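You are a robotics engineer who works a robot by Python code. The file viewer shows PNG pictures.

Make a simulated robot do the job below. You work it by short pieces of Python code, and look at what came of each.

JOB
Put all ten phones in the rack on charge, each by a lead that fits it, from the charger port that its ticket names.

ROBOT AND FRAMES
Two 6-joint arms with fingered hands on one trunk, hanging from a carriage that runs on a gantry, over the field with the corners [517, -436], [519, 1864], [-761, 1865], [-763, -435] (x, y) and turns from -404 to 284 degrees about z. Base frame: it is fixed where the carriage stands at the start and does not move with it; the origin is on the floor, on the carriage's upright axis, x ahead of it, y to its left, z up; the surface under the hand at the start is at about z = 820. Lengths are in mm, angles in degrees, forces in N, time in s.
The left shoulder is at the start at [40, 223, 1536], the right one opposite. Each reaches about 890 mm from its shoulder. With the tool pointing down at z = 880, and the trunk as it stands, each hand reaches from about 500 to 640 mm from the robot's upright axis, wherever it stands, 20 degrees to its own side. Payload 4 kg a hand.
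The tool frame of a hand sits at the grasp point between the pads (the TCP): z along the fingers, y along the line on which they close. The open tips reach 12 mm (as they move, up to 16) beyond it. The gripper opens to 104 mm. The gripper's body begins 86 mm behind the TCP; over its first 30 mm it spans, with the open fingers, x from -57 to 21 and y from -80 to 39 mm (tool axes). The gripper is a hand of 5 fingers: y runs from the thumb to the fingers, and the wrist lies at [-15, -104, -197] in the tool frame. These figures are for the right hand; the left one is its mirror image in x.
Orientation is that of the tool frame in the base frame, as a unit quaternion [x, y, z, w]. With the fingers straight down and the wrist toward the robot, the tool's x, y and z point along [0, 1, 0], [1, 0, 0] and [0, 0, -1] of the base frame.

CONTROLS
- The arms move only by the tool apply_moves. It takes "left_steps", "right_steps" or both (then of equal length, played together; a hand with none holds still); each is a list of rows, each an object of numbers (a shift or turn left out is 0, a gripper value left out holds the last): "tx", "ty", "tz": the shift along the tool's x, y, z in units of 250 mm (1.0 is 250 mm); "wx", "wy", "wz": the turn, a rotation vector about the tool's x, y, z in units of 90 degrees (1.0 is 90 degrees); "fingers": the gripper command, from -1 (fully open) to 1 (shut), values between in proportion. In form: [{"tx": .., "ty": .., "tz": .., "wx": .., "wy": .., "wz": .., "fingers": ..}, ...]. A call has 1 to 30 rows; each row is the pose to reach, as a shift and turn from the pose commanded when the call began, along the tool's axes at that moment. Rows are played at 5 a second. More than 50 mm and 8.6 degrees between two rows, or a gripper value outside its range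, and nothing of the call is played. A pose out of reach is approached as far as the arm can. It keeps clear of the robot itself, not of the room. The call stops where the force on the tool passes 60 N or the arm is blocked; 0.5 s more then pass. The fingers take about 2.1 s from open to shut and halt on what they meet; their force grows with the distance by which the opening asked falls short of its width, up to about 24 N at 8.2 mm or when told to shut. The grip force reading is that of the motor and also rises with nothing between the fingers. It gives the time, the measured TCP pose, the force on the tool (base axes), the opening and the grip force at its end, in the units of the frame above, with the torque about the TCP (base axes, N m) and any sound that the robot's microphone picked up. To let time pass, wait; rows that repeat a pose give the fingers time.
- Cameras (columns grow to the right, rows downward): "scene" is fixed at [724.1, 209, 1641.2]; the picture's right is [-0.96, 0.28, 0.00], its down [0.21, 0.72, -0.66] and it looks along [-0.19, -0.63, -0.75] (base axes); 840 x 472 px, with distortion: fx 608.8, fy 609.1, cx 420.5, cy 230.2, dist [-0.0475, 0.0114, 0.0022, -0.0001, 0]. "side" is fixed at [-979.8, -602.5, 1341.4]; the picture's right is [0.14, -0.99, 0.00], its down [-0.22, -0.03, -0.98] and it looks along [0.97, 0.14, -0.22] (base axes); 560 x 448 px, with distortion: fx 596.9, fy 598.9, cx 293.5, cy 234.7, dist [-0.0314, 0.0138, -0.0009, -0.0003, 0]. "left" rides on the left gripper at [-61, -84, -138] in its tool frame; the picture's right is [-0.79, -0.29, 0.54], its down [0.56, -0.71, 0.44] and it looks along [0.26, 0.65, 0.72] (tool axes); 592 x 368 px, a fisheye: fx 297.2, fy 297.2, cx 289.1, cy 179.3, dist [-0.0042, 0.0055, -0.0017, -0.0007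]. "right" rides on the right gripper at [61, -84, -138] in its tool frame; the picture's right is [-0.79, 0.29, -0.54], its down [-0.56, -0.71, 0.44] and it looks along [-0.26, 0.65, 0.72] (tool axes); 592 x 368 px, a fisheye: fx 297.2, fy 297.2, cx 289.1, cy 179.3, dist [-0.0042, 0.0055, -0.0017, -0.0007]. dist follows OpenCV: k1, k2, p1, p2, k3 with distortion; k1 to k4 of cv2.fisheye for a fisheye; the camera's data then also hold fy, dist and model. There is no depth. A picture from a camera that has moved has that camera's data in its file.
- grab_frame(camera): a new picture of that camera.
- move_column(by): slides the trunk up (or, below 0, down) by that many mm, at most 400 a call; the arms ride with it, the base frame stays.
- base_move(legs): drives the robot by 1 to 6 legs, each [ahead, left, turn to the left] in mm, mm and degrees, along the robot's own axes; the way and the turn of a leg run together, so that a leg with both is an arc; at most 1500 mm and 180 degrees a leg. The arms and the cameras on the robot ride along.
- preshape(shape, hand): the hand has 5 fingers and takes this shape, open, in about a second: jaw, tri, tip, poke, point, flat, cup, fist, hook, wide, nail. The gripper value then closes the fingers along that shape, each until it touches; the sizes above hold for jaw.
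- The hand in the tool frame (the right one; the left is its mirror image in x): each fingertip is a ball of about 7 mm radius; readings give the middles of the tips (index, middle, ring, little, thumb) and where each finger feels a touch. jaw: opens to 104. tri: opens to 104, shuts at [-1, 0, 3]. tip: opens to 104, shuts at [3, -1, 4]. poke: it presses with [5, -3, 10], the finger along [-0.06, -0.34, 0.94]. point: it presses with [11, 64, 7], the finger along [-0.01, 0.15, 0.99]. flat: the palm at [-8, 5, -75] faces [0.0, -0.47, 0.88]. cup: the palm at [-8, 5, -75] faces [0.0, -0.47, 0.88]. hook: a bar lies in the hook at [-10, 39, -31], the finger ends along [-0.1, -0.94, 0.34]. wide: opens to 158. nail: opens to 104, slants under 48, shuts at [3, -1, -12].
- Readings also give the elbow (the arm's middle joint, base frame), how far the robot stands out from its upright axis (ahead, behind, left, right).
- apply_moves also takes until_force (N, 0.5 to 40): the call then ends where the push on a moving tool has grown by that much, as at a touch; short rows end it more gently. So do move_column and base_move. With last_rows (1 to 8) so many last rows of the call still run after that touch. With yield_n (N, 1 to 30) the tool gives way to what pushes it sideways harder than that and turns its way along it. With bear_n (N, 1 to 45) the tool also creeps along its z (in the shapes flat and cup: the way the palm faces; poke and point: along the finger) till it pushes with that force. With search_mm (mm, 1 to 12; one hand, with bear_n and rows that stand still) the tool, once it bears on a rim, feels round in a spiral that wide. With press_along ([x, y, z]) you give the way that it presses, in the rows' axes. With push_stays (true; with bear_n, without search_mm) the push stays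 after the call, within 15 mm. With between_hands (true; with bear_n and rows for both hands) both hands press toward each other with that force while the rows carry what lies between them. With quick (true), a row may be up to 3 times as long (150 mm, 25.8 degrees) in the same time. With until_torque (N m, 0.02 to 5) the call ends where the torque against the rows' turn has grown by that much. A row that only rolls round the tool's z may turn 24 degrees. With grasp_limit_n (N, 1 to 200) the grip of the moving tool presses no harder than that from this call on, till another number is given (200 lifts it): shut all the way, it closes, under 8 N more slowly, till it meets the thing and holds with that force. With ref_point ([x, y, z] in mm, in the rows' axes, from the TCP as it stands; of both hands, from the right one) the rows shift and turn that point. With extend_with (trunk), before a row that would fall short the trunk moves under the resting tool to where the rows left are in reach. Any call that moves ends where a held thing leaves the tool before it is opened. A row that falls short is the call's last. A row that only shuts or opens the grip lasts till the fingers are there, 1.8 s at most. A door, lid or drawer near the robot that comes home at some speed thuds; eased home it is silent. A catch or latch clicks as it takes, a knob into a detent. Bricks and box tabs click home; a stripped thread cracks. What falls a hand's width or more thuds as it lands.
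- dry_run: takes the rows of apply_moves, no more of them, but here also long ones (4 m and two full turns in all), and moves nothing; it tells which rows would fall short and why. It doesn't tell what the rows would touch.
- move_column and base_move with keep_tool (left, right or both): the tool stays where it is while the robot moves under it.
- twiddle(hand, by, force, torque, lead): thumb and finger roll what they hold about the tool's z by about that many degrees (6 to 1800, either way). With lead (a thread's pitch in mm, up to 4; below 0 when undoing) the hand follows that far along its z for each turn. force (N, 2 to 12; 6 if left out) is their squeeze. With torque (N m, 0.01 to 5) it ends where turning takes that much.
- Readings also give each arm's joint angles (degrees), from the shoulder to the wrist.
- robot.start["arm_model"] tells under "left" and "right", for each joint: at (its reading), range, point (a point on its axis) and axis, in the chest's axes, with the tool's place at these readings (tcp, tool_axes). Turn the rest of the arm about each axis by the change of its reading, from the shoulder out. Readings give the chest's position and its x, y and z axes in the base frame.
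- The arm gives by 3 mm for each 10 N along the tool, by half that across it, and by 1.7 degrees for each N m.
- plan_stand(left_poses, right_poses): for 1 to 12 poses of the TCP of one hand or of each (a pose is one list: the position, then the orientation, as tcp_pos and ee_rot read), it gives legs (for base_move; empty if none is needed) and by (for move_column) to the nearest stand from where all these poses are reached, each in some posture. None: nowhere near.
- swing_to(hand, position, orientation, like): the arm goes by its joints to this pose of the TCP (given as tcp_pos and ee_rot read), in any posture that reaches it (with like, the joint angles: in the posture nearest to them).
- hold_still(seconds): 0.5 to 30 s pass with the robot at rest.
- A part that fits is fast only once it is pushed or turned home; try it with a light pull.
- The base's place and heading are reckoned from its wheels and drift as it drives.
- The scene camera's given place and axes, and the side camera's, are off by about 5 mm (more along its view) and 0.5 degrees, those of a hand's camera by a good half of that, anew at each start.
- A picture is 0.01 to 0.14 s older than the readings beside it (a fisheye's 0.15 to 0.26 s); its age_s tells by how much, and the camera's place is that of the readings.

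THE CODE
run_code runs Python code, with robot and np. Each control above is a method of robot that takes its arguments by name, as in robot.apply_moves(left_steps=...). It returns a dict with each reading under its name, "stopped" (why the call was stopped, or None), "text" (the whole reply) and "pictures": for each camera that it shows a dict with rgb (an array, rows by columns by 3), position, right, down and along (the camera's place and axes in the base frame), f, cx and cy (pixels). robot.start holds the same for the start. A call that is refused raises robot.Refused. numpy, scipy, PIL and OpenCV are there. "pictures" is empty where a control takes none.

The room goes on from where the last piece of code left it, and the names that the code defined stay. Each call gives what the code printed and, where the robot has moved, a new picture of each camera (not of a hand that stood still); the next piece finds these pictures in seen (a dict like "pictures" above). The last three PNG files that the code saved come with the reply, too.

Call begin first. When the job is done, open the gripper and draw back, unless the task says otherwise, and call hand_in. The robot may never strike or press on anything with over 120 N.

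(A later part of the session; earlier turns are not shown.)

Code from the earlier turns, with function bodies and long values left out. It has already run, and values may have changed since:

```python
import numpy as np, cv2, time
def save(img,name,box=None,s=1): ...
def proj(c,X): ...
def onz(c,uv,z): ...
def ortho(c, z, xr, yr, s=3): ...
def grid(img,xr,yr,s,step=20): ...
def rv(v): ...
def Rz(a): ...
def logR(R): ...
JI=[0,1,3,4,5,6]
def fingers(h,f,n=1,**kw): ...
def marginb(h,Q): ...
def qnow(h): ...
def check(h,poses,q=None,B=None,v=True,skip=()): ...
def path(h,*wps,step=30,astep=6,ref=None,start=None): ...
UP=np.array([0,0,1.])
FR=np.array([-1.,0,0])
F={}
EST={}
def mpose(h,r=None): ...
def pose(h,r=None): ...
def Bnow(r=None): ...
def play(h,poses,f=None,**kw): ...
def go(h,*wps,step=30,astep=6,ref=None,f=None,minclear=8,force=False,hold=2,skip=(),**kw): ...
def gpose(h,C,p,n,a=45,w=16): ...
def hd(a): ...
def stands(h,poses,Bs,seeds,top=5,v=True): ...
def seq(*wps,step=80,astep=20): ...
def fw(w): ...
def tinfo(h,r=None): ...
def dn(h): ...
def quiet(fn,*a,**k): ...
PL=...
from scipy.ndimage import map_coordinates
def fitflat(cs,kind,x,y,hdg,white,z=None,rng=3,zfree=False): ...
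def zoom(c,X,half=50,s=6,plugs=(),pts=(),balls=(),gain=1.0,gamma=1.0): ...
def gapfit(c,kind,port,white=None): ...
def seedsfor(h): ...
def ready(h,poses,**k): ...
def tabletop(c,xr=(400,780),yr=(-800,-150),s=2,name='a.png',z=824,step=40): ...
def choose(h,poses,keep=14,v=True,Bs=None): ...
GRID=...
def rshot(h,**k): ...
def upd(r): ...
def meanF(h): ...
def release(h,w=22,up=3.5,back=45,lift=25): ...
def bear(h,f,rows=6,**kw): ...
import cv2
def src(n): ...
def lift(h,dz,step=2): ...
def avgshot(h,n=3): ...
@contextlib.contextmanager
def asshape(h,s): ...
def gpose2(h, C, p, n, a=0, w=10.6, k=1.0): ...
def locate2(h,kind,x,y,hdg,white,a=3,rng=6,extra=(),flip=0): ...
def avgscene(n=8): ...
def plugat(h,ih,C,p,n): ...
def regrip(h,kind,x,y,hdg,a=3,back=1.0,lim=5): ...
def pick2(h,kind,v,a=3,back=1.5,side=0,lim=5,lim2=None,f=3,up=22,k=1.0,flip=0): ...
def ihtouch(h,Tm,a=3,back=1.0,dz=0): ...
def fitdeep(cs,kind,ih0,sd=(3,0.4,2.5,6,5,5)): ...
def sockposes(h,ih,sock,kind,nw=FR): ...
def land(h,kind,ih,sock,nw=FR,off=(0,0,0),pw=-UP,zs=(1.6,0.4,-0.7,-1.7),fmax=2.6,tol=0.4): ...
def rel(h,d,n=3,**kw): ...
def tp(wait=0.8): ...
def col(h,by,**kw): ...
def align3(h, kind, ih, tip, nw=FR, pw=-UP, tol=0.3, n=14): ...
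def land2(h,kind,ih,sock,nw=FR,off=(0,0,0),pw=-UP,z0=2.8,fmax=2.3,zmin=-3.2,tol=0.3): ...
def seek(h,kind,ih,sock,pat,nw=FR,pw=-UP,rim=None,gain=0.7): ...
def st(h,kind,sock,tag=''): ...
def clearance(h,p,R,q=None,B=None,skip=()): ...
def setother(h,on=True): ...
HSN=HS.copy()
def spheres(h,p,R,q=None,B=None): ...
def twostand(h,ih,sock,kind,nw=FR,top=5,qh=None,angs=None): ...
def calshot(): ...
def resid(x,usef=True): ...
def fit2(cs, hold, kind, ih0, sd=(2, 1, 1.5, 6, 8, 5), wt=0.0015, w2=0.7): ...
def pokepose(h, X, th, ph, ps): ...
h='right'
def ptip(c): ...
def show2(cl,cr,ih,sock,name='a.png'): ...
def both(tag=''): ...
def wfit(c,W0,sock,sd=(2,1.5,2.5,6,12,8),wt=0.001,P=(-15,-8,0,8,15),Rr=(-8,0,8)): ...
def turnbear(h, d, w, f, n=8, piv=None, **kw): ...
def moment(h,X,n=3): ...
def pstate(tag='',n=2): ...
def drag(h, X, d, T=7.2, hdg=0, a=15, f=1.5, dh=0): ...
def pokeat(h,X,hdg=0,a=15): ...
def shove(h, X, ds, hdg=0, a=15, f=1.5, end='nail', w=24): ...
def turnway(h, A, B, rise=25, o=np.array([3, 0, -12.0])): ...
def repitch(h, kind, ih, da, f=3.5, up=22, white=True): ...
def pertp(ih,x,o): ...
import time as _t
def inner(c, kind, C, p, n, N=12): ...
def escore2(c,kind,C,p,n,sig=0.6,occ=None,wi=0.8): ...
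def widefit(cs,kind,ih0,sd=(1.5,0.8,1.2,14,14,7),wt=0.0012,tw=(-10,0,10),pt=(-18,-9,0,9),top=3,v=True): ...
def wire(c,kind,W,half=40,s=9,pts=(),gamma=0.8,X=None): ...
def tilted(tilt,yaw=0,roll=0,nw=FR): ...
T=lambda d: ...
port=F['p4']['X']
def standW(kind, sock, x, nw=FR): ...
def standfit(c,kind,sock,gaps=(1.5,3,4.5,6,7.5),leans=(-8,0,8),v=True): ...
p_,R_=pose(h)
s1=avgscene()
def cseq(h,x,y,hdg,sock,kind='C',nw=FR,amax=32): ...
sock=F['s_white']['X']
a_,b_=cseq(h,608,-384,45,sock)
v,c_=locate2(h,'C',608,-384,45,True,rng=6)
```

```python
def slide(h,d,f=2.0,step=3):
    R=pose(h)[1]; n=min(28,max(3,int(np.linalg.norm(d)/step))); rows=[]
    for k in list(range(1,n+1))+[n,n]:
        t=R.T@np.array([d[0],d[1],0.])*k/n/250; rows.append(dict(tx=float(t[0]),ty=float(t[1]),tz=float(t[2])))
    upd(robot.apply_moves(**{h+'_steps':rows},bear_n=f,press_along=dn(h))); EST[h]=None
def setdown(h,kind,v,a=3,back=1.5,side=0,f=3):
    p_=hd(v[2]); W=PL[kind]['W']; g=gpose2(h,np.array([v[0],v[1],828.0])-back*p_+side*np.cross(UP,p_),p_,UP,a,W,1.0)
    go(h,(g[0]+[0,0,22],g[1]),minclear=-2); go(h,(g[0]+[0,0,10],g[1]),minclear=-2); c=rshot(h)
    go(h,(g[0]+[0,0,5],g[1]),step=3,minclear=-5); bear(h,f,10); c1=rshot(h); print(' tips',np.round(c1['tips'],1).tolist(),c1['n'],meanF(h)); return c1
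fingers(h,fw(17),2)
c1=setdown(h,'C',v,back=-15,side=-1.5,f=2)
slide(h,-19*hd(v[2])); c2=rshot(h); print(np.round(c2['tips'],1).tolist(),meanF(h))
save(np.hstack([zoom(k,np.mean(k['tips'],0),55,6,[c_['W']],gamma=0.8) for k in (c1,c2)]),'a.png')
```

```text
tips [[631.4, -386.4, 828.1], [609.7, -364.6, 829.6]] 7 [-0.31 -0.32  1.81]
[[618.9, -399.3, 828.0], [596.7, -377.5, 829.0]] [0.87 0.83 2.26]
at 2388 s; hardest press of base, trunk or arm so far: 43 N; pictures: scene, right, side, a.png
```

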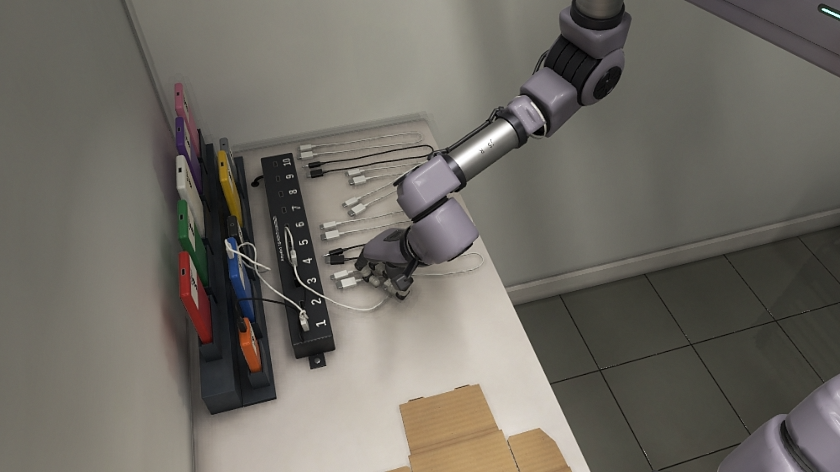

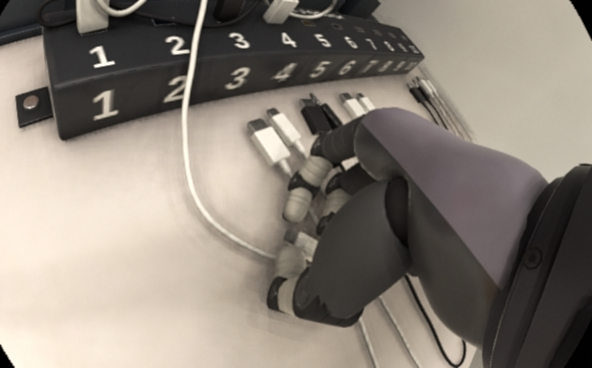

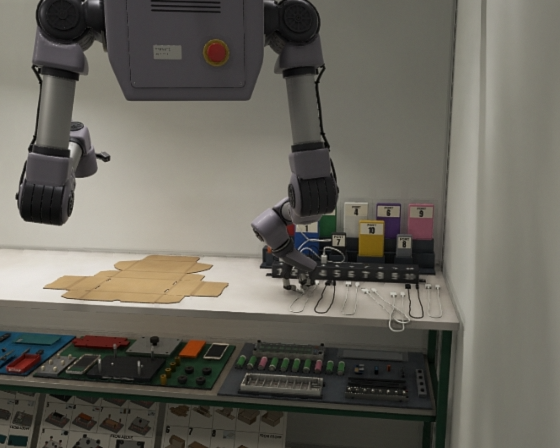

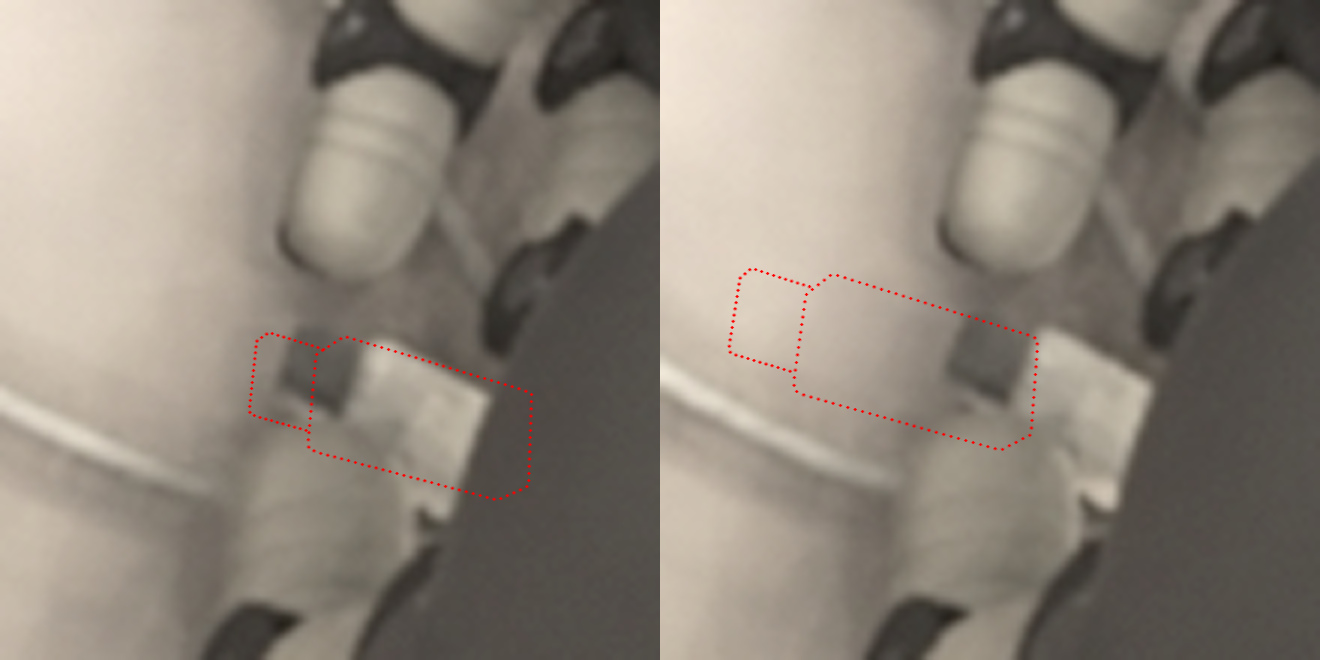

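```python
lift(h,10,3); lift(h,25,8)
v,c_=locate2(h,'C',593,-399,38,True,rng=8)
tabletop(c_,xr=(540,720),yr=(-470,-290),s=4)
```

```text
flat [ 592.41 -398.19   32.5 ] 0.391 n 5
at 2393 s; hardest press of base, trunk or arm so far: 43 N; pictures: scene, right, side, a.png
```

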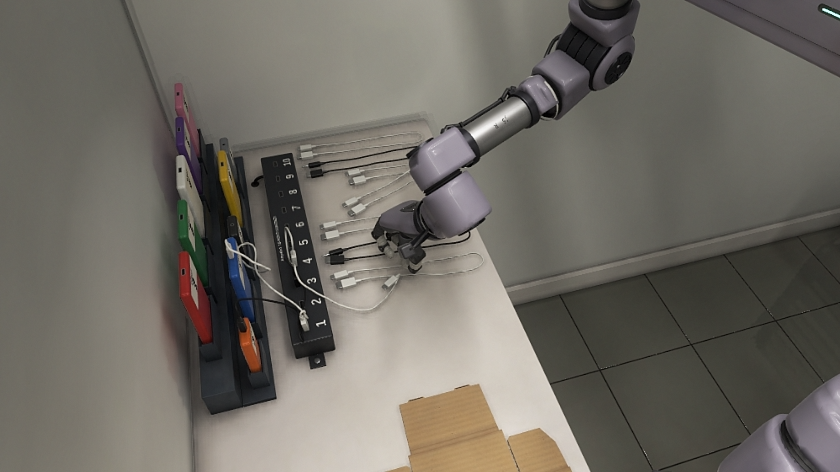

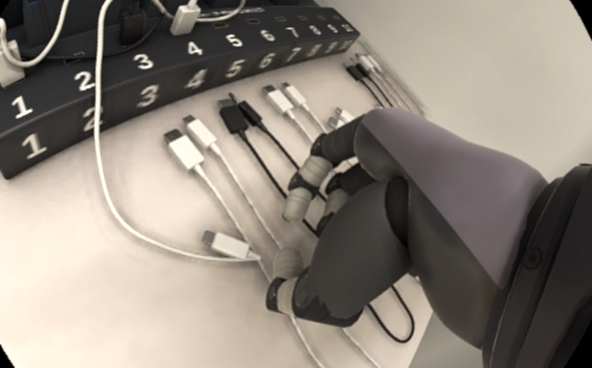

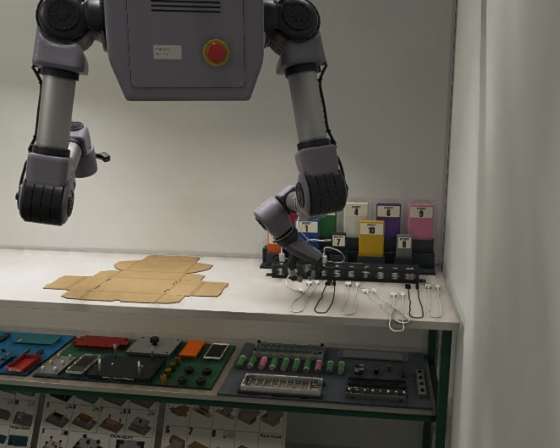

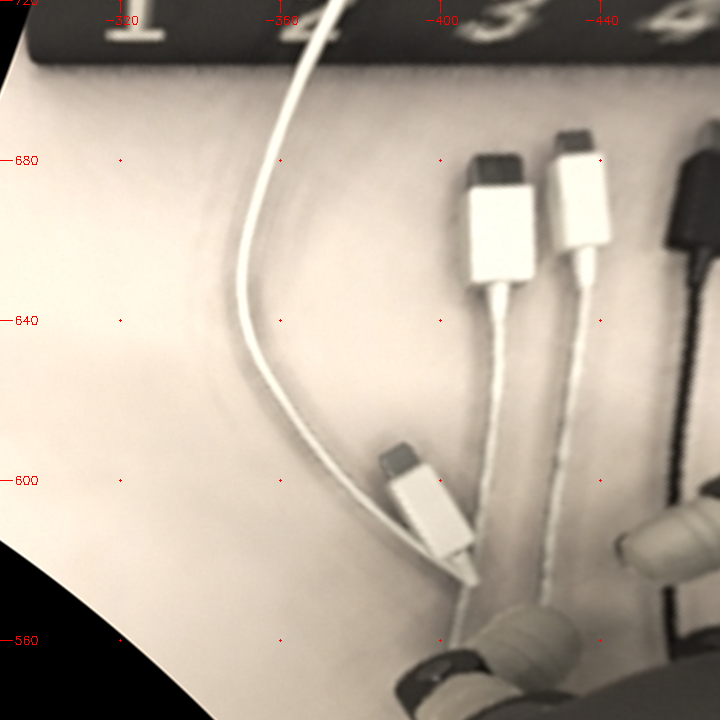

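```python
cs=shove(h,(603,-371.5),[(0,36)],hdg=30,w=20)
g=gpose2(h,(590,-385,828),hd(15),UP,3,10.6); go(h,(g[0]-22*hd(15)+[0,0,45],g[1]),minclear=0); c_=rshot(h)
tabletop(c_,xr=(540,720),yr=(-450,-270),s=4)
```

```text
on [ 604.3 -373.5  829.1] [-0.07  0.46  2.12] 7
 at [ 603.8 -337.8  828.4] [-0.12  0.07  0.75]
at 2414 s; hardest press of base, trunk or arm so far: 43 N; pictures: scene, right, side, a.png
```

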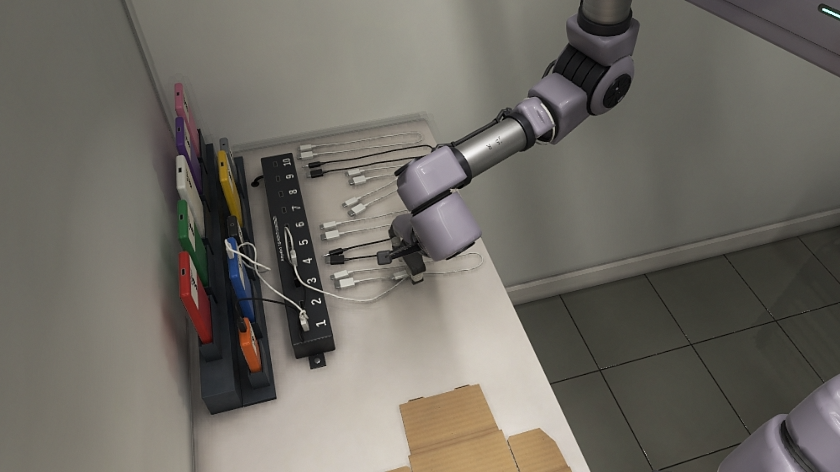

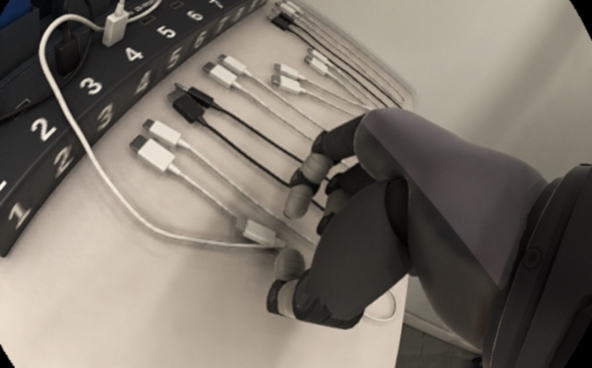

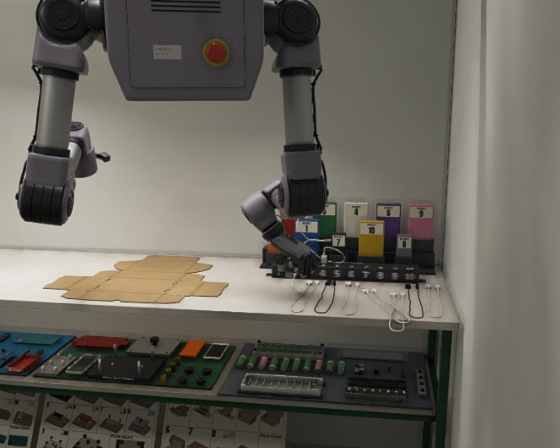

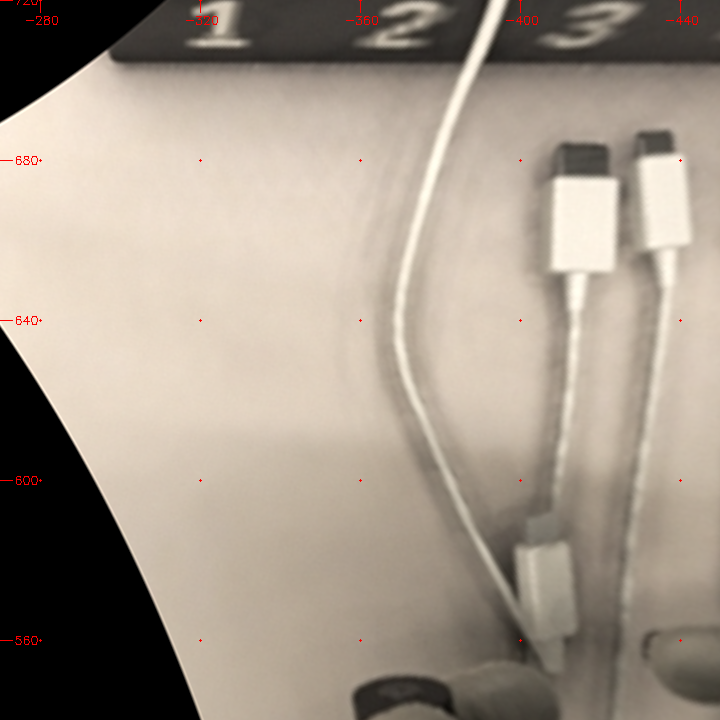

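```python
v,s_=fitflat([c_],'C',572,-406,7,True,z=825,rng=3); print(v,s_)
fingers(h,fw(15),2)
p_=hd(v[2]); g=gpose2(h,np.array([v[0],v[1],828.0])+3*p_,p_,UP,3,10.6)
go(h,(g[0]+[0,0,22],g[1]),minclear=-2); c0_=rshot(h); go(h,(g[0]+[0,0,12],g[1]),minclear=-2); c0_=rshot(h); go(h,(g[0]+[0,0,11],g[1]),minclear=-2)
quiet(go,h,(g[0]+[0,0,2.0],g[1]),step=1.5,until_force=1.5,minclear=-9); EST[h]=None; c1=rshot(h); print(np.round(c1['tips'],1).tolist(),meanF(h))
fingers(h,1.0,4,grasp_limit_n=5); c2=rshot(h); tinfo(h); lift(h,15,4); c3=rshot(h); tinfo(h)
save(np.hstack([zoom(k,np.mean(k['tips'],0),50,5,gamma=0.8) for k in (c1,c2,c3)]),'a.png')
```

```text
[ 572.64 -405.7     4.03] 0.2773934190402846
[[576.9, -420.3, 828.7], [575.1, -389.6, 829.8]] [ 0.24 -0.02  0.11]
r w 5.1 g 3.3 F [0.33, -0.25, 0.13] I [7.0, 8.2, -13.7] T [-0.7, -10.3, -12.9] touch [[4.5, 3.2, -13.9], None, None, None, [1.2, -4.0, -11.4]] [] 
r w 5.0 g 2.7 F [-0.4, 0.32, 0.27] I [7.0, 8.2, -13.7] T [-0.7, -10.3, -12.9] touch [[5.1, 3.8, -13.7], None, None, None, [1.5, -5.0, -11.4]] []
at 2426 s; hardest press of base, trunk or arm so far: 43 N; pictures: scene, right, side, a.png
```

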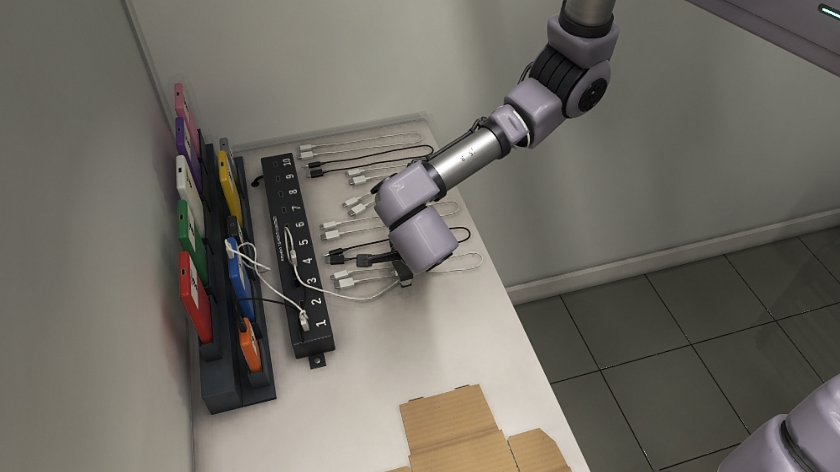

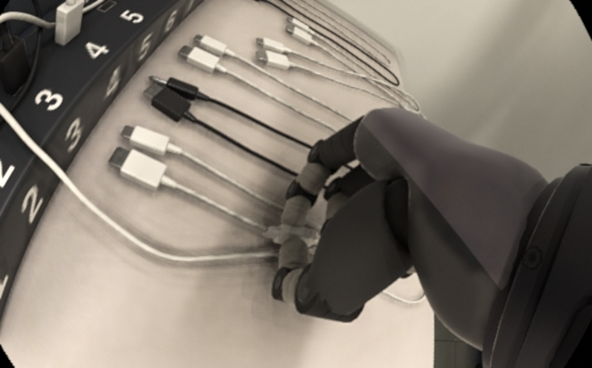

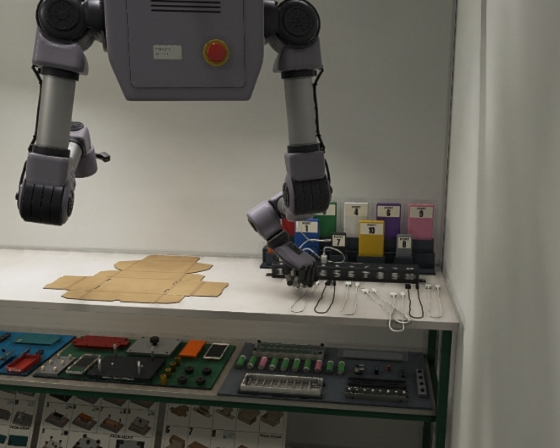

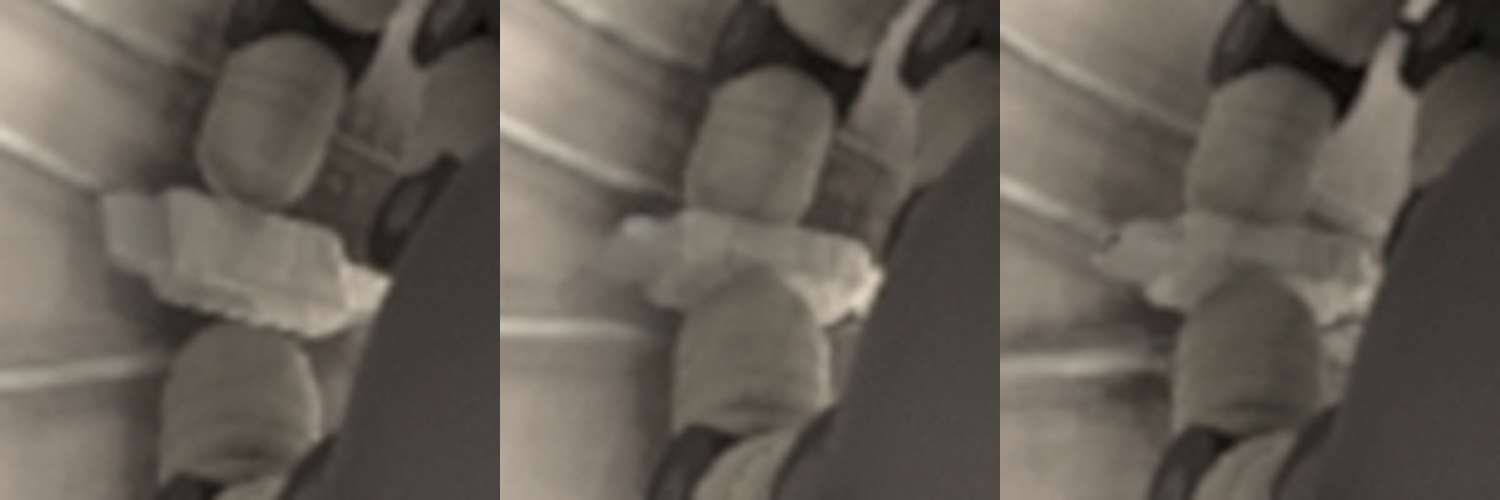

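```python
lift(h,55,10)
def over(X,hdg,a=3,roll=0,w=5):
    g=gpose2(h,X,hd(hdg),UP,a,w); Q=rv(hd(hdg)*roll*(1 if h=='right' else -1)); X=np.array(X,float); return X+Q@(g[0]-X),Q@g[1]
ws=[over((585,-370,905),35),over((590,-320,900),70),over((590,-285,875),95),over((590,-285,847),95,roll=38)]
print(check(h,path(h,*ws))); print(np.round(spheres(h,*ws[-1])[0][[6,7,9,10],2]-HSN[[6,7,9,10],3]))
```

```text
{'n': 23, 'bad': (17, 10), 'margin': 0, 'jump': 6, 'clear': (7.8, 'table', 7, 22), 'q': array([   1.,    6.,    0.,   82.,  164.,   87., -148.])}
{'n': 23, 'bad': (17, 10), 'margin': 0, 'jump': 6, 'clear': (7.8, 'table', 7, 22), 'q': array([   1.,    6.,    0.,   82.,  164.,   87., -148.])}
[833. 828. 884. 865.]
at 2428 s; hardest press of base, trunk or arm so far: 43 N; pictures: scene, right, side
```

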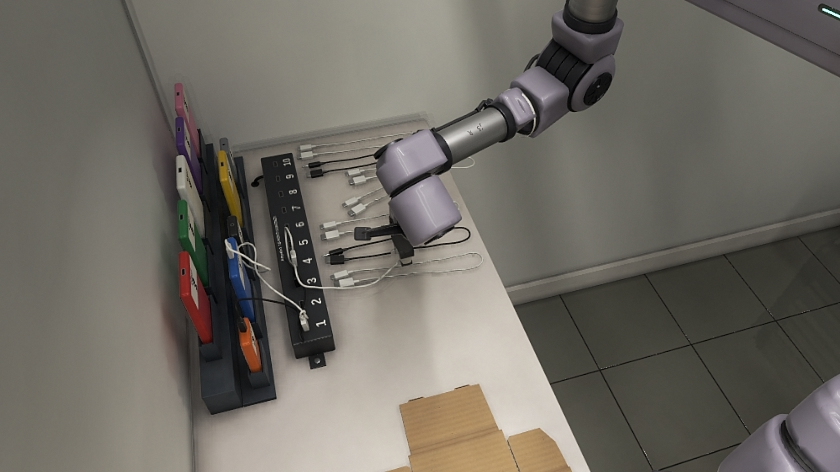

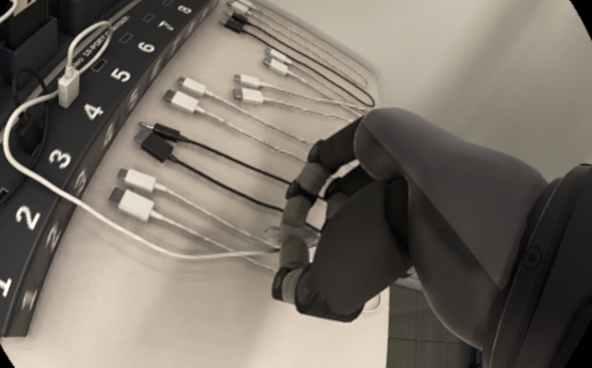

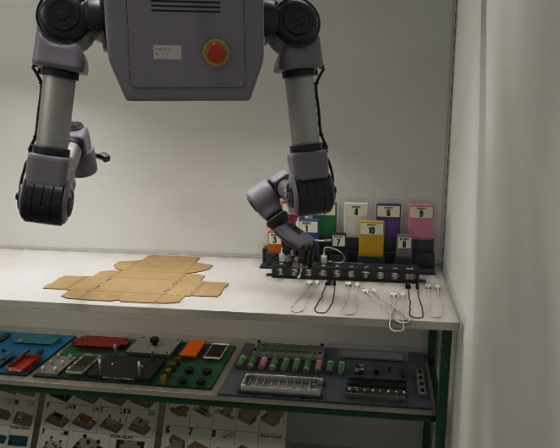

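```python
for hg in (60,75,90,110):
    for ro in (38,-38):
        for a_ in (3,25):
            ws=[over((580,-390,945),10),over((590,-330,940),hg*0.7,a_),over((590,-290,880),hg,a_),over((590,-290,850),hg,a_,roll=ro)]
            o=check(h,path(h,*ws),v=False); print(hg,ro,a_,o['bad'],o['margin'],o['clear'],o['q'])
```

```text
60 38 3 (14, 14) 0 (10.8, 'table', 7, 17) [  -1.    9.    0.   85.  164.   92. -114.]
60 38 25 (13, 32) 0 (8.4, 'table', 7, 18) [-11.  18.   0.  96. 164.  79. -99.]
60 -38 3 None 2 (9.9, 'table', 10, 17) [-12. -21.   0.  70.  69.  63. -50.]
60 -38 25 None 2 (11.0, 'table', 10, 18) [-19. -18.   0.  75.  59.  44. -27.]
75 38 3 (17, 23) 0 (10.8, 'table', 7, 20) [  -0.    8.    0.   83.  164.   90. -129.]
75 38 25 (12, 5) 0 (8.4, 'table', 7, 20) [  -8.   19.    0.   95.  164.   83. -115.]
75 -38 3 None 2 (9.9, 'table', 10, 20) [-18. -19.   0.  77.  62.  47. -49.]
75 -38 25 (12, 5) 0 (11.0, 'table', 10, 20) [-23. -14.   0.  78.  47.  31. -18.]
90 38 3 (18, 20) 0 (10.8, 'table', 7, 22) [   0.    7.    0.   83.  164.   88. -144.]
90 38 25 (11, 8) 0 (8.4, 'table', 7, 23) [  -5.   18.    0.   92.  164.   86. -130.]
90 -38 3 None 2 (9.9, 'table', 10, 22) [-23. -16.   0.  81.  53.  33. -43.]
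90 -38 25 (11, 8) 0 (11.0, 'table', 10, 23) [-23. -10.   0.  75.  21.  25.   6.]
110 38 3 (17, 7) 0 (10.8, 'table', 7, 26) [   0.    5.    0.   83.  164.   86. -163.]
110 38 25 (10, 9) 0 (8.4, 'table', 7, 26) [  -1.   16.    0.   87.  164.   89. -152.]
110 -38 3 (17, 7) 0 (9.9, 'table', 10, 26) [-24. -11.   0.  78.  19.  22. -12.]
110 -38 25 (10, 9) 0 (11.0, 'table', 10, 26) [ -22.   12.    0.   74.  160.  -25. -120.]
at 2428 s; hardest press of base, trunk or arm so far: 43 N; pictures: none, as the robot has not moved
```

```python
ws=[over((580,-390,945),10),over((590,-330,940),52,3,-15),over((590,-290,885),75,3,-25),over((590,-290,848),75,3,roll=-40)]
check(h,path(h,*ws)); go(h,*ws,step=12,astep=4,minclear=3); c1=rshot(h); tinfo(h); print(np.round(c1['tips']))
fingers(h,fw(22),3); lift(h,30,8)
go(h,over((585,-310,880),60,3,-12)); c_=rshot(h)
tabletop(c_,xr=(520,700),yr=(-400,-220),s=4)
```

```text
{'n': 18, 'bad': None, 'margin': 2, 'jump': 15, 'clear': (6.5, 'table', 9, 17), 'q': array([-17., -19.,   0.,  73.,  58.,  49., -44.])}
off target by 111.2 49.0 ["right hand out of reach, approached as far as the arm can: row 13 (row 13: the arm would meet the robot's body; short by 6.0 mm and 6.0 degrees)"]
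r w 5.0 g 3.4 F [0.17, -0.04, -0.39] I [7.0, 8.2, -13.7] T [-0.7, -10.3, -12.9] touch [[5.0, 1.9, -13.9], None, None, None, [1.3, -5.3, -11.1]] [] 
[[ 590. -361.  946.]
 [ 578. -346.  941.]]
>> heard: thud t 2433.5
off target by 30.3 0.1 ["right hand out of reach, approached as far as the arm can: row 1 (row 1: the arm would meet the robot's body; short by 7.0 mm and 0.0 degrees)"]
off target by 75.6 24.2 ["right hand out of reach, approached as far as the arm can: row 1 (row 1: the arm would meet the robot's body; short by 14.0 mm and 5.0 degrees)"]
at 2435 s; hardest press of base, trunk or arm so far: 43 N; pictures: scene, right, side, a.png
```

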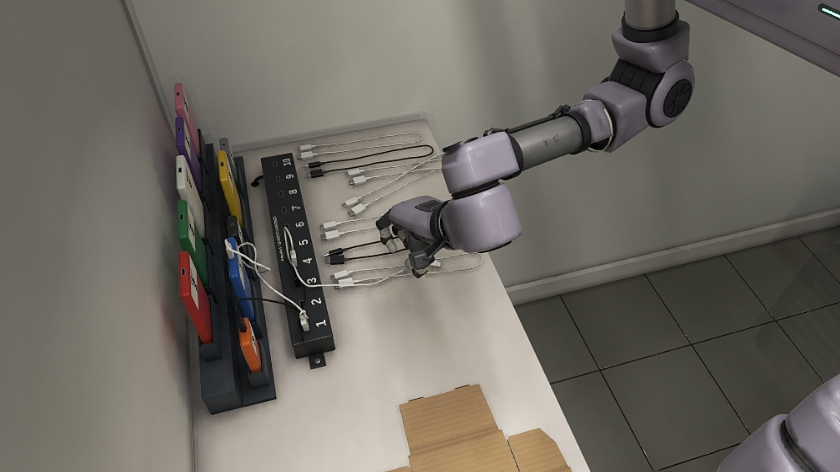

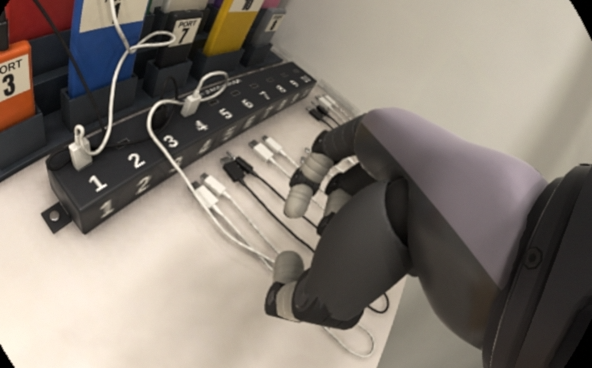

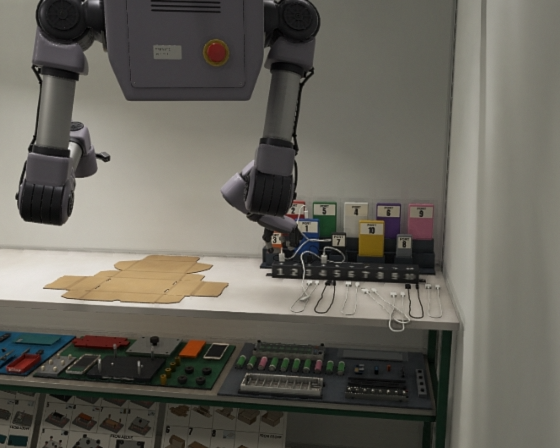

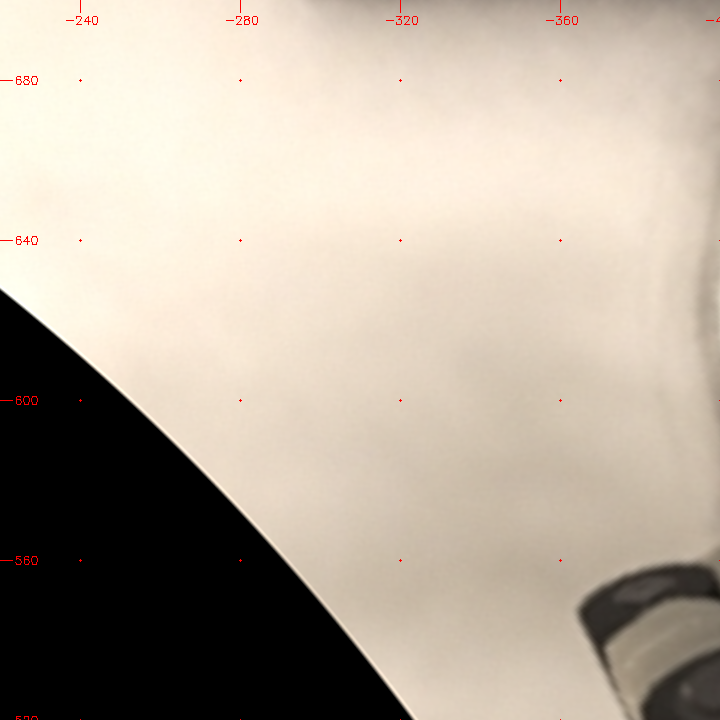

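```python
MISHAPS=['L3 C plug fell ~12 cm onto the table (thud) at t=2433, opened after a short move','blue phone lifted ~7 mm by its plug and set back']
print(src('marginb'))
_marginb0=marginb
def marginb(h,Q):
    Q=np.atleast_2d(Q); lim=-2-np.clip(70-Q[:,3],0,30)*0.6
    return np.minimum(_marginb0(h,Q),(Q[:,1]-lim)*1.5+2)
def go(h,*wps,step=30,astep=6,ref=None,f=None,minclear=8,force=False,hold=2,skip=(),**kw):
    ps=path(h,*wps,step=step,astep=astep,ref=ref); o=check(h,ps,v=False,skip=skip)
    c0=clearance(h,*pose(h),qnow(h),Bnow(),skip)[0]
    if not force and (o['bad'] or o['clear'][0]<min(minclear,c0-0.5) or o['jump']>45): raise RuntimeError('path refused %s'%o)
    ps=ps+[ps[-1]]*hold
    r=play(h,ps,f,**kw); p,R=mpose(h)
    e=np.linalg.norm(p-ps[-1][0]); ea=np.linalg.norm(logR(R.T@ps[-1][1])); short=[l for l in r['text'].split('\n') if 'out of reach' in l]
    if short or (not r['stopped'] and (e>15 or ea>4)): EST[h]=None; raise RuntimeError('fell short by %.1f %.1f %s'%(e,ea,short))
    return r
EST[h]=None; print(np.round(qnow(h)),marginb(h,qnow(h)[None]))
go(h,over((560,-470,960),20)); c_=rshot(h); s1=avgscene(); print(c_['n'])
tabletop(s1,xr=(440,720),yr=(-500,-320),s=3,name='a.png'); tabletop(c_,xr=(440,720),yr=(-500,-320),s=3,name='b.png')
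```

```text
#295 def marginb(h,Q):
    Q=np.atleast_2d(Q); lim=-2-np.clip(70-Q[:,3],0,30)*0.6
    return np.minimum(_marginb0(h,Q),(Q[:,1]-lim)*1.5+2)

[-18. -11.   0. 114. 125.  87. -90.] [-11.65]
Traceback (most recent call last):
  File "code295", line 17, in <module>
    go(h,over((560,-470,960),20)); c_=rshot(h); s1=avgscene(); print(c_['n'])
    ~~^^^^^^^^^^^^^^^^^^^^^^^^^^^
  File "code295", line 10, in go
    if not force and (o['bad'] or o['clear'][0]<min(minclear,c0-0.5) or o['jump']>45): raise RuntimeError('path refused %s'%o)
                                                                                       ^^^^^^^^^^^^^^^^^^^^^^^^^^^^^^^^^^^^^^^
RuntimeError: path refused {'n': 4, 'bad': (3, 14), 'margin': -1, 'jump': 11, 'clear': (124.2, 'table', 10, 0), 'q': array([-21.,  23.,   0., 119., 164., 109., -68.])}
at 2435 s; hardest press of base, trunk or arm so far: 43 N; pictures: none, as the robot has not moved
```

```python
go(h,over((540,-500,930),20,10,-22)); c_=rshot(h); s1=avgscene(); print(c_['n'],np.round(qnow(h)))
save(np.hstack([grid(ortho(k,824,(440,720),(-500,-320),3),(440,720),(-500,-320),3,40) for k in (s1,c_)]),'a.png')
```

```text
25 [-28.   6.   0. 114. 129.  92. -64.]
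at 2438 s; hardest press of base, trunk or arm so far: 43 N; pictures: scene, right, side, a.png
```

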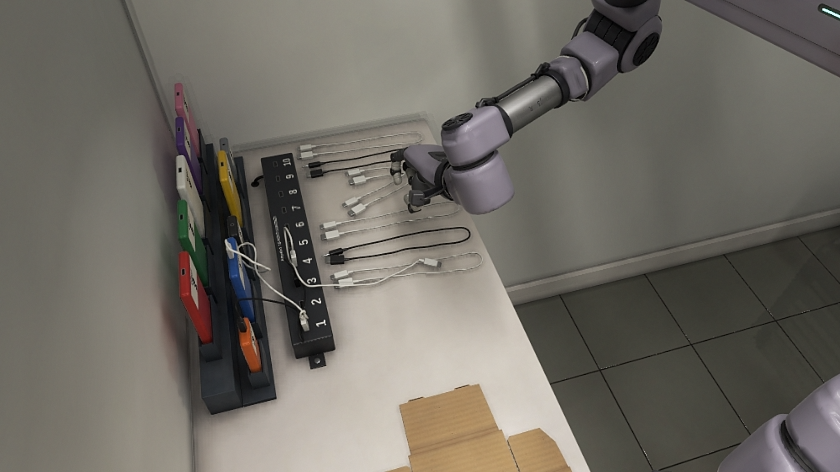

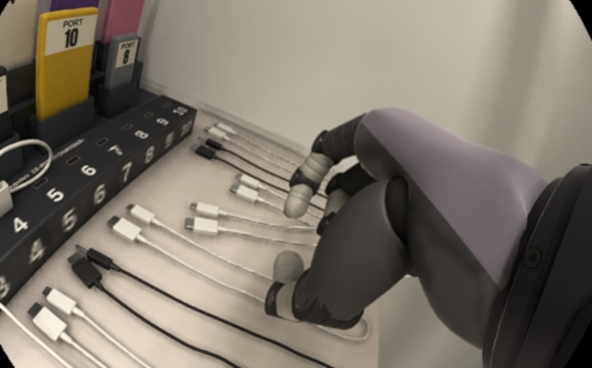

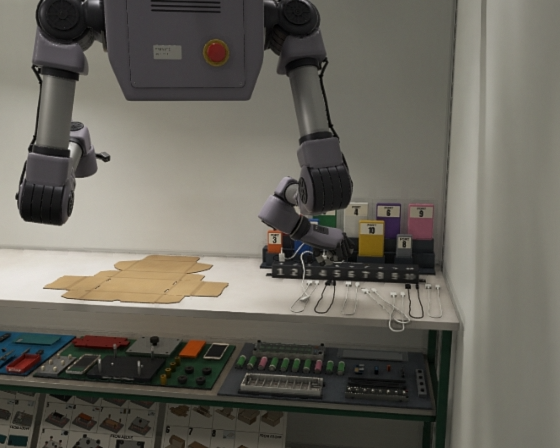

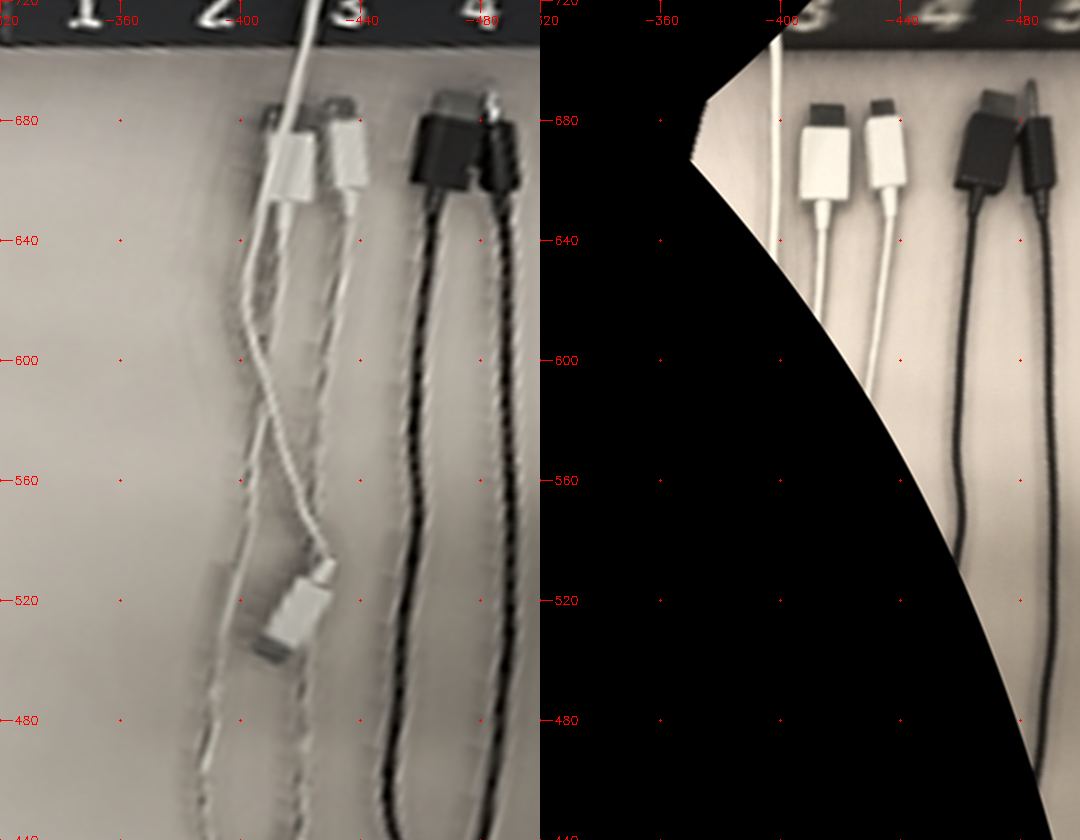

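```python
t0=_t.time()
for hg in (-60,-30,0,30,60,90,120,150,180,210):
    a_,b_=cseq(h,540,-300,hg,sock); sd_=[s_ for s_ in seedsfor(h) if s_[5]>0]
    o1=stands(h,[a_[0],a_[2],a_[-1]],GRID[h][::3],sd_,v=False); o1=[o for o in o1 if o[5][5]>0]
    print(hg,'pick',[(round(o[0]),o[1].tolist(),np.round(o[5][JI]).astype(int).tolist()) for o in o1[:2]],round(_t.time()-t0))
print(len(GRID[h]),np.unique(GRID[h][:,0]),np.unique(GRID[h][:,1]),np.unique(GRID[h][:,2]),np.unique(GRID[h][:,3]))
print([(j['range']) for j in robot.start['arm_model']['right']['joints']] if 'joints' in robot.start['arm_model']['right'] else robot.start['arm_model']['right'].keys())
```

```text
-60 pick [(35, [200.0, -370.0, 1590.0, 80.0], [-22, 28, 74, -119, 80, 46]), (35, [200.0, -370.0, 1590.0, 80.0], [-22, 28, 74, -119, 80, 46])] 3
-30 pick [(31, [50.0, -270.0, 1540.0, 80.0], [-35, 49, 76, -112, 83, 17]), (31, [50.0, -270.0, 1540.0, 80.0], [-35, 49, 76, -112, 83, 17])] 5
0 pick [(26, [-50.0, -320.0, 1440.0, 80.0], [-39, 70, 85, -109, 86, 1]), (26, [-50.0, -320.0, 1440.0, 80.0], [-39, 71, 85, -109, 86, 1])] 8
30 pick [(19, [-50.0, -370.0, 1390.0, 80.0], [-47, 87, 100, -113, 80, -5]), (19, [-50.0, -370.0, 1390.0, 80.0], [-47, 87, 100, -112, 80, -5])] 11
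60 pick [(13, [150.0, -270.0, 1590.0, 50.0], [-27, 8, 101, 151, 79, -73]), (13, [150.0, -270.0, 1590.0, 50.0], [-27, 8, 101, 151, 79, -73])] 15
90 pick [(14, [200.0, -320.0, 1590.0, 80.0], [-48, 11, 107, 150, 68, -62]), (14, [200.0, -320.0, 1590.0, 80.0], [-48, 11, 107, 150, 68, -62])] 17
120 pick [(41, [150.0, 180.0, 1440.0, -10.0], [7, 39, 66, -109, 54, 127]), (41, [150.0, 180.0, 1440.0, -10.0], [7, 39, 66, -109, 54, 127])] 20
150 pick [(49, [0.0, 30.0, 1390.0, 20.0], [-10, 58, 71, -83, 49, 120]), (49, [0.0, 30.0, 1390.0, 20.0], [-10, 58, 71, -83, 49, 120])] 23
180 pick [(51, [100.0, -120.0, 1440.0, 20.0], [-8, 40, 85, -104, 64, 111]), (51, [100.0, -120.0, 1440.0, 20.0], [-8, 39, 85, -104, 64, 111])] 26
210 pick [(49, [0.0, -320.0, 1440.0, 50.0], [-5, 45, 73, -94, 66, 99]), (49, [0.0, -320.0, 1440.0, 50.0], [-5, 45, 73, -94, 66, 99])] 29
7020 [-50.   0.  50. 100. 150. 200.] [-420. -370. -320. -270. -220. -170. -120.  -70.  -20.   30.   80.  130.  180.] [1340. 1390. 1440. 1490. 1540. 1590.] [-40. -30. -20. -10.   0.  10.  20.  30.  40.  50.  60.  70.  80.  90. 100.]
dict_keys(['at', 'range', 'point', 'axis', 'slides', 'tcp', 'tool_axes'])
at 2438 s; hardest press of base, trunk or arm so far: 43 N; pictures: none, as the robot has not moved
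```

```python
ps=seq(over((625,-400,930),180),over((635,-400,835),180),over((635,-400,960),180),over((640,-290,960),180),over((640,-290,840),180),over((540,-300,830),180))
c_=ready(h,ps); s1=avgscene(); c_=avgshot(h); print(c_['n'],np.round(qnow(h)))
def ridge(c,white=True,sig=0.9):
    g=cv2.cvtColor(c['rgb'],cv2.COLOR_RGB2GRAY).astype(np.float32); r=cv2.GaussianBlur(g,(0,0),sig)-cv2.GaussianBlur(g,(0,0),3.5*sig); return r if white else -r
def cordat(cs,x,yr,zr,white=True,top=3):
    Y,Z=np.meshgrid(np.arange(*yr,0.5),np.arange(*zr,0.5)); S=[]
    for c in cs:
        r=ridge(c,white); v=0
        for dx in (-3,0,3): uv=proj(c,np.stack([np.full(Y.size,x+dx),Y.ravel(),Z.ravel()],1)); v=v+map_coordinates(r,uv[:,::-1].T,order=1)
        S.append(np.maximum(v/3,0).reshape(Y.shape))
    S=np.sqrt(np.prod(S,0)); out=[]
    for k in range(top):
        i=np.unravel_index(S.argmax(),S.shape); out.append((float(Y[i]),float(Z[i]),round(float(S[i]),1))); S[np.hypot(Y-Y[i],Z-Z[i])<5]=0
    return out
for x in (600,620,640,660): print(x,cordat([s1,c_],x,(-425,-380),(821,865)))
save(zoom(c_,np.array([630,-400,830.]),110,3),'a.png')
```

```text
stand 27 [ 200.27 -217.36 1485.8    20.17] margin 27 clear 83 q5 48 [ -15   36   83 -105   56  108] [ -17   14   76 -121   48  100]
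transit via 0 clear [96. 63.] cap [80. 60.]
3 [ -14.   35.    0.   83. -106.   56.  108.]
600 [(-419.0, 857.5, 14.8), (-412.0, 824.5, 13.8), (-420.0, 862.5, 13.6)]
620 [(-418.0, 848.5, 25.8), (-406.0, 864.5, 20.0), (-413.0, 825.5, 19.2)]
640 [(-414.0, 825.0, 23.2), (-417.5, 864.5, 20.0), (-421.0, 858.5, 19.9)]
660 [(-408.5, 825.5, 19.7), (-406.0, 843.0, 14.3), (-420.5, 823.0, 13.8)]
at 2449 s; hardest press of base, trunk or arm so far: 43 N; pictures: scene, right, side, a.png
```

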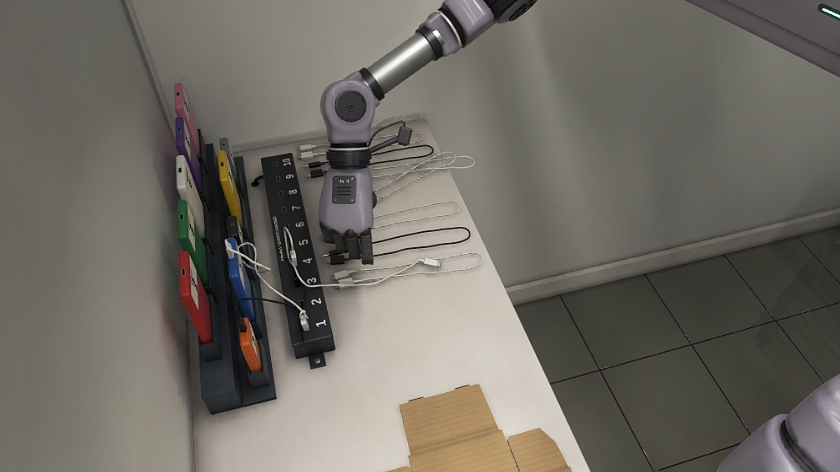

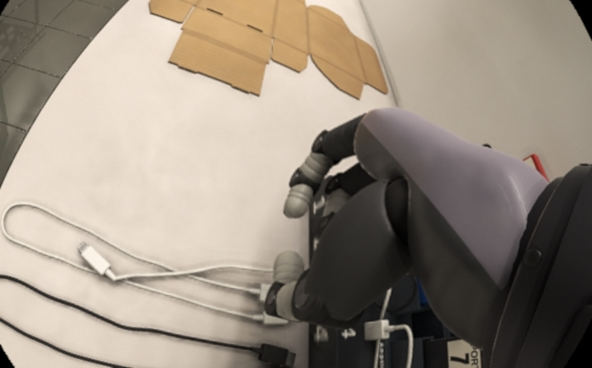

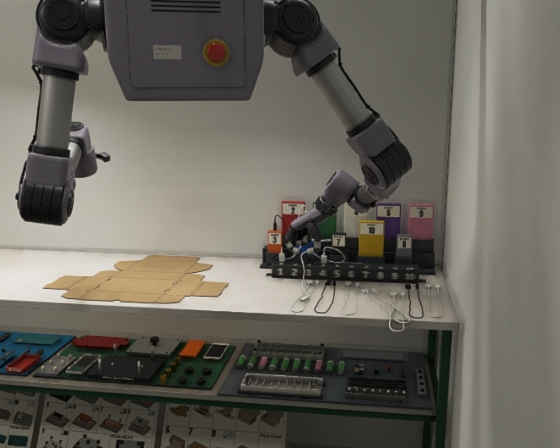

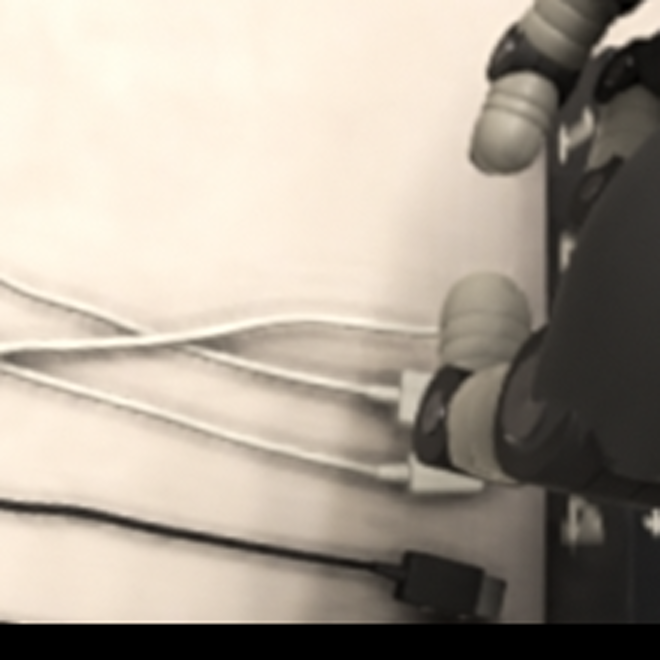

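```python
print(src('onz')); 
def snap(c,u,v,r=4,white=True):
    R_=ridge(c,white); vs=np.arange(v-r,v+r,0.1); return vs[np.argmax(map_coordinates(R_,[vs,np.full(len(vs),u)],order=1))]
us=np.arange(190,272,8); line=np.array([snap(c_,u,np.interp(u,[190,205,225,245,270],[273,269,266,267,270]),2.5) for u in us])
for u,v0 in ((385,279),(375,283),(365,285),(358,286)):
    v_=snap(s1,u,v0,2.5); best=None
    for z in np.arange(821,865,0.5):
        X=onz(s1,(u,v_),z); q=proj(c_,X); e=abs(q[1]-np.interp(q[0],us,line))
        if best is None or e<best[0]: best=(e,X,q)
    print(u,round(v_,1),np.round(best[1],1),np.round(best[2]))
```

```text
#2 def onz(c,uv,z):
    d=ray(c,uv); t=(z-c['position'][2])/d[...,2]; return c['position']+d*np.asarray(t)[...,None]

385 277.0 [ 599.1 -405.7  828. ] [200. 270.]
375 283.0 [ 618.1 -397.7  828.5] [223. 265.]
365 284.0 [ 635.  -396.5  833.5] [245. 266.]
358 284.0 [ 646.3 -397.4  836.5] [259. 269.]
at 2449 s; hardest press of base, trunk or arm so far: 43 N; pictures: none, as the robot has not moved
```

```python
fingers(h,fw(13),2)
go(h,over((640,-397,860),180,10),minclear=0); c_=rshot(h); go(h,over((640,-397,834.5),180,10),step=6,minclear=0,until_force=3); c1=rshot(h); print(np.round(c1['tips'],1).tolist(),meanF(h))
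fingers(h,1.0,4,grasp_limit_n=6); c2=rshot(h); tinfo(h)
lift(h,50,8); c3=rshot(h); tinfo(h)
save(np.hstack([zoom(k,np.mean(k['tips'],0),60,4,gamma=0.8) for k in (c1,c2,c3)]),'a.png')
```

```text
Traceback (most recent call last):
  File "code300", line 2, in <module>
    go(h,over((640,-397,860),180,10),minclear=0); c_=rshot(h); go(h,over((640,-397,834.5),180,10),step=6,minclear=0,until_force=3); c1=rshot(h); print(np.round(c1['tips'],1).tolist(),meanF(h))
                                                               ~~^^^^^^^^^^^^^^^^^^^^^^^^^^^^^^^^^^^^^^^^^^^^^^^^^^^^^^^^^^^^^^^^^
  File "code295", line 10, in go
    if not force and (o['bad'] or o['clear'][0]<min(minclear,c0-0.5) or o['jump']>45): raise RuntimeError('path refused %s'%o)
                                                                                       ^^^^^^^^^^^^^^^^^^^^^^^^^^^^^^^^^^^^^^^
RuntimeError: path refused {'n': 5, 'bad': None, 'margin': 49, 'jump': 2, 'clear': (-0.2, 'charger', 16, 4), 'q': array([  -1.,   26.,    0.,   53., -108.,   60.,   91.])}
at 2452 s; hardest press of base, trunk or arm so far: 43 N; pictures: scene, right, side
```

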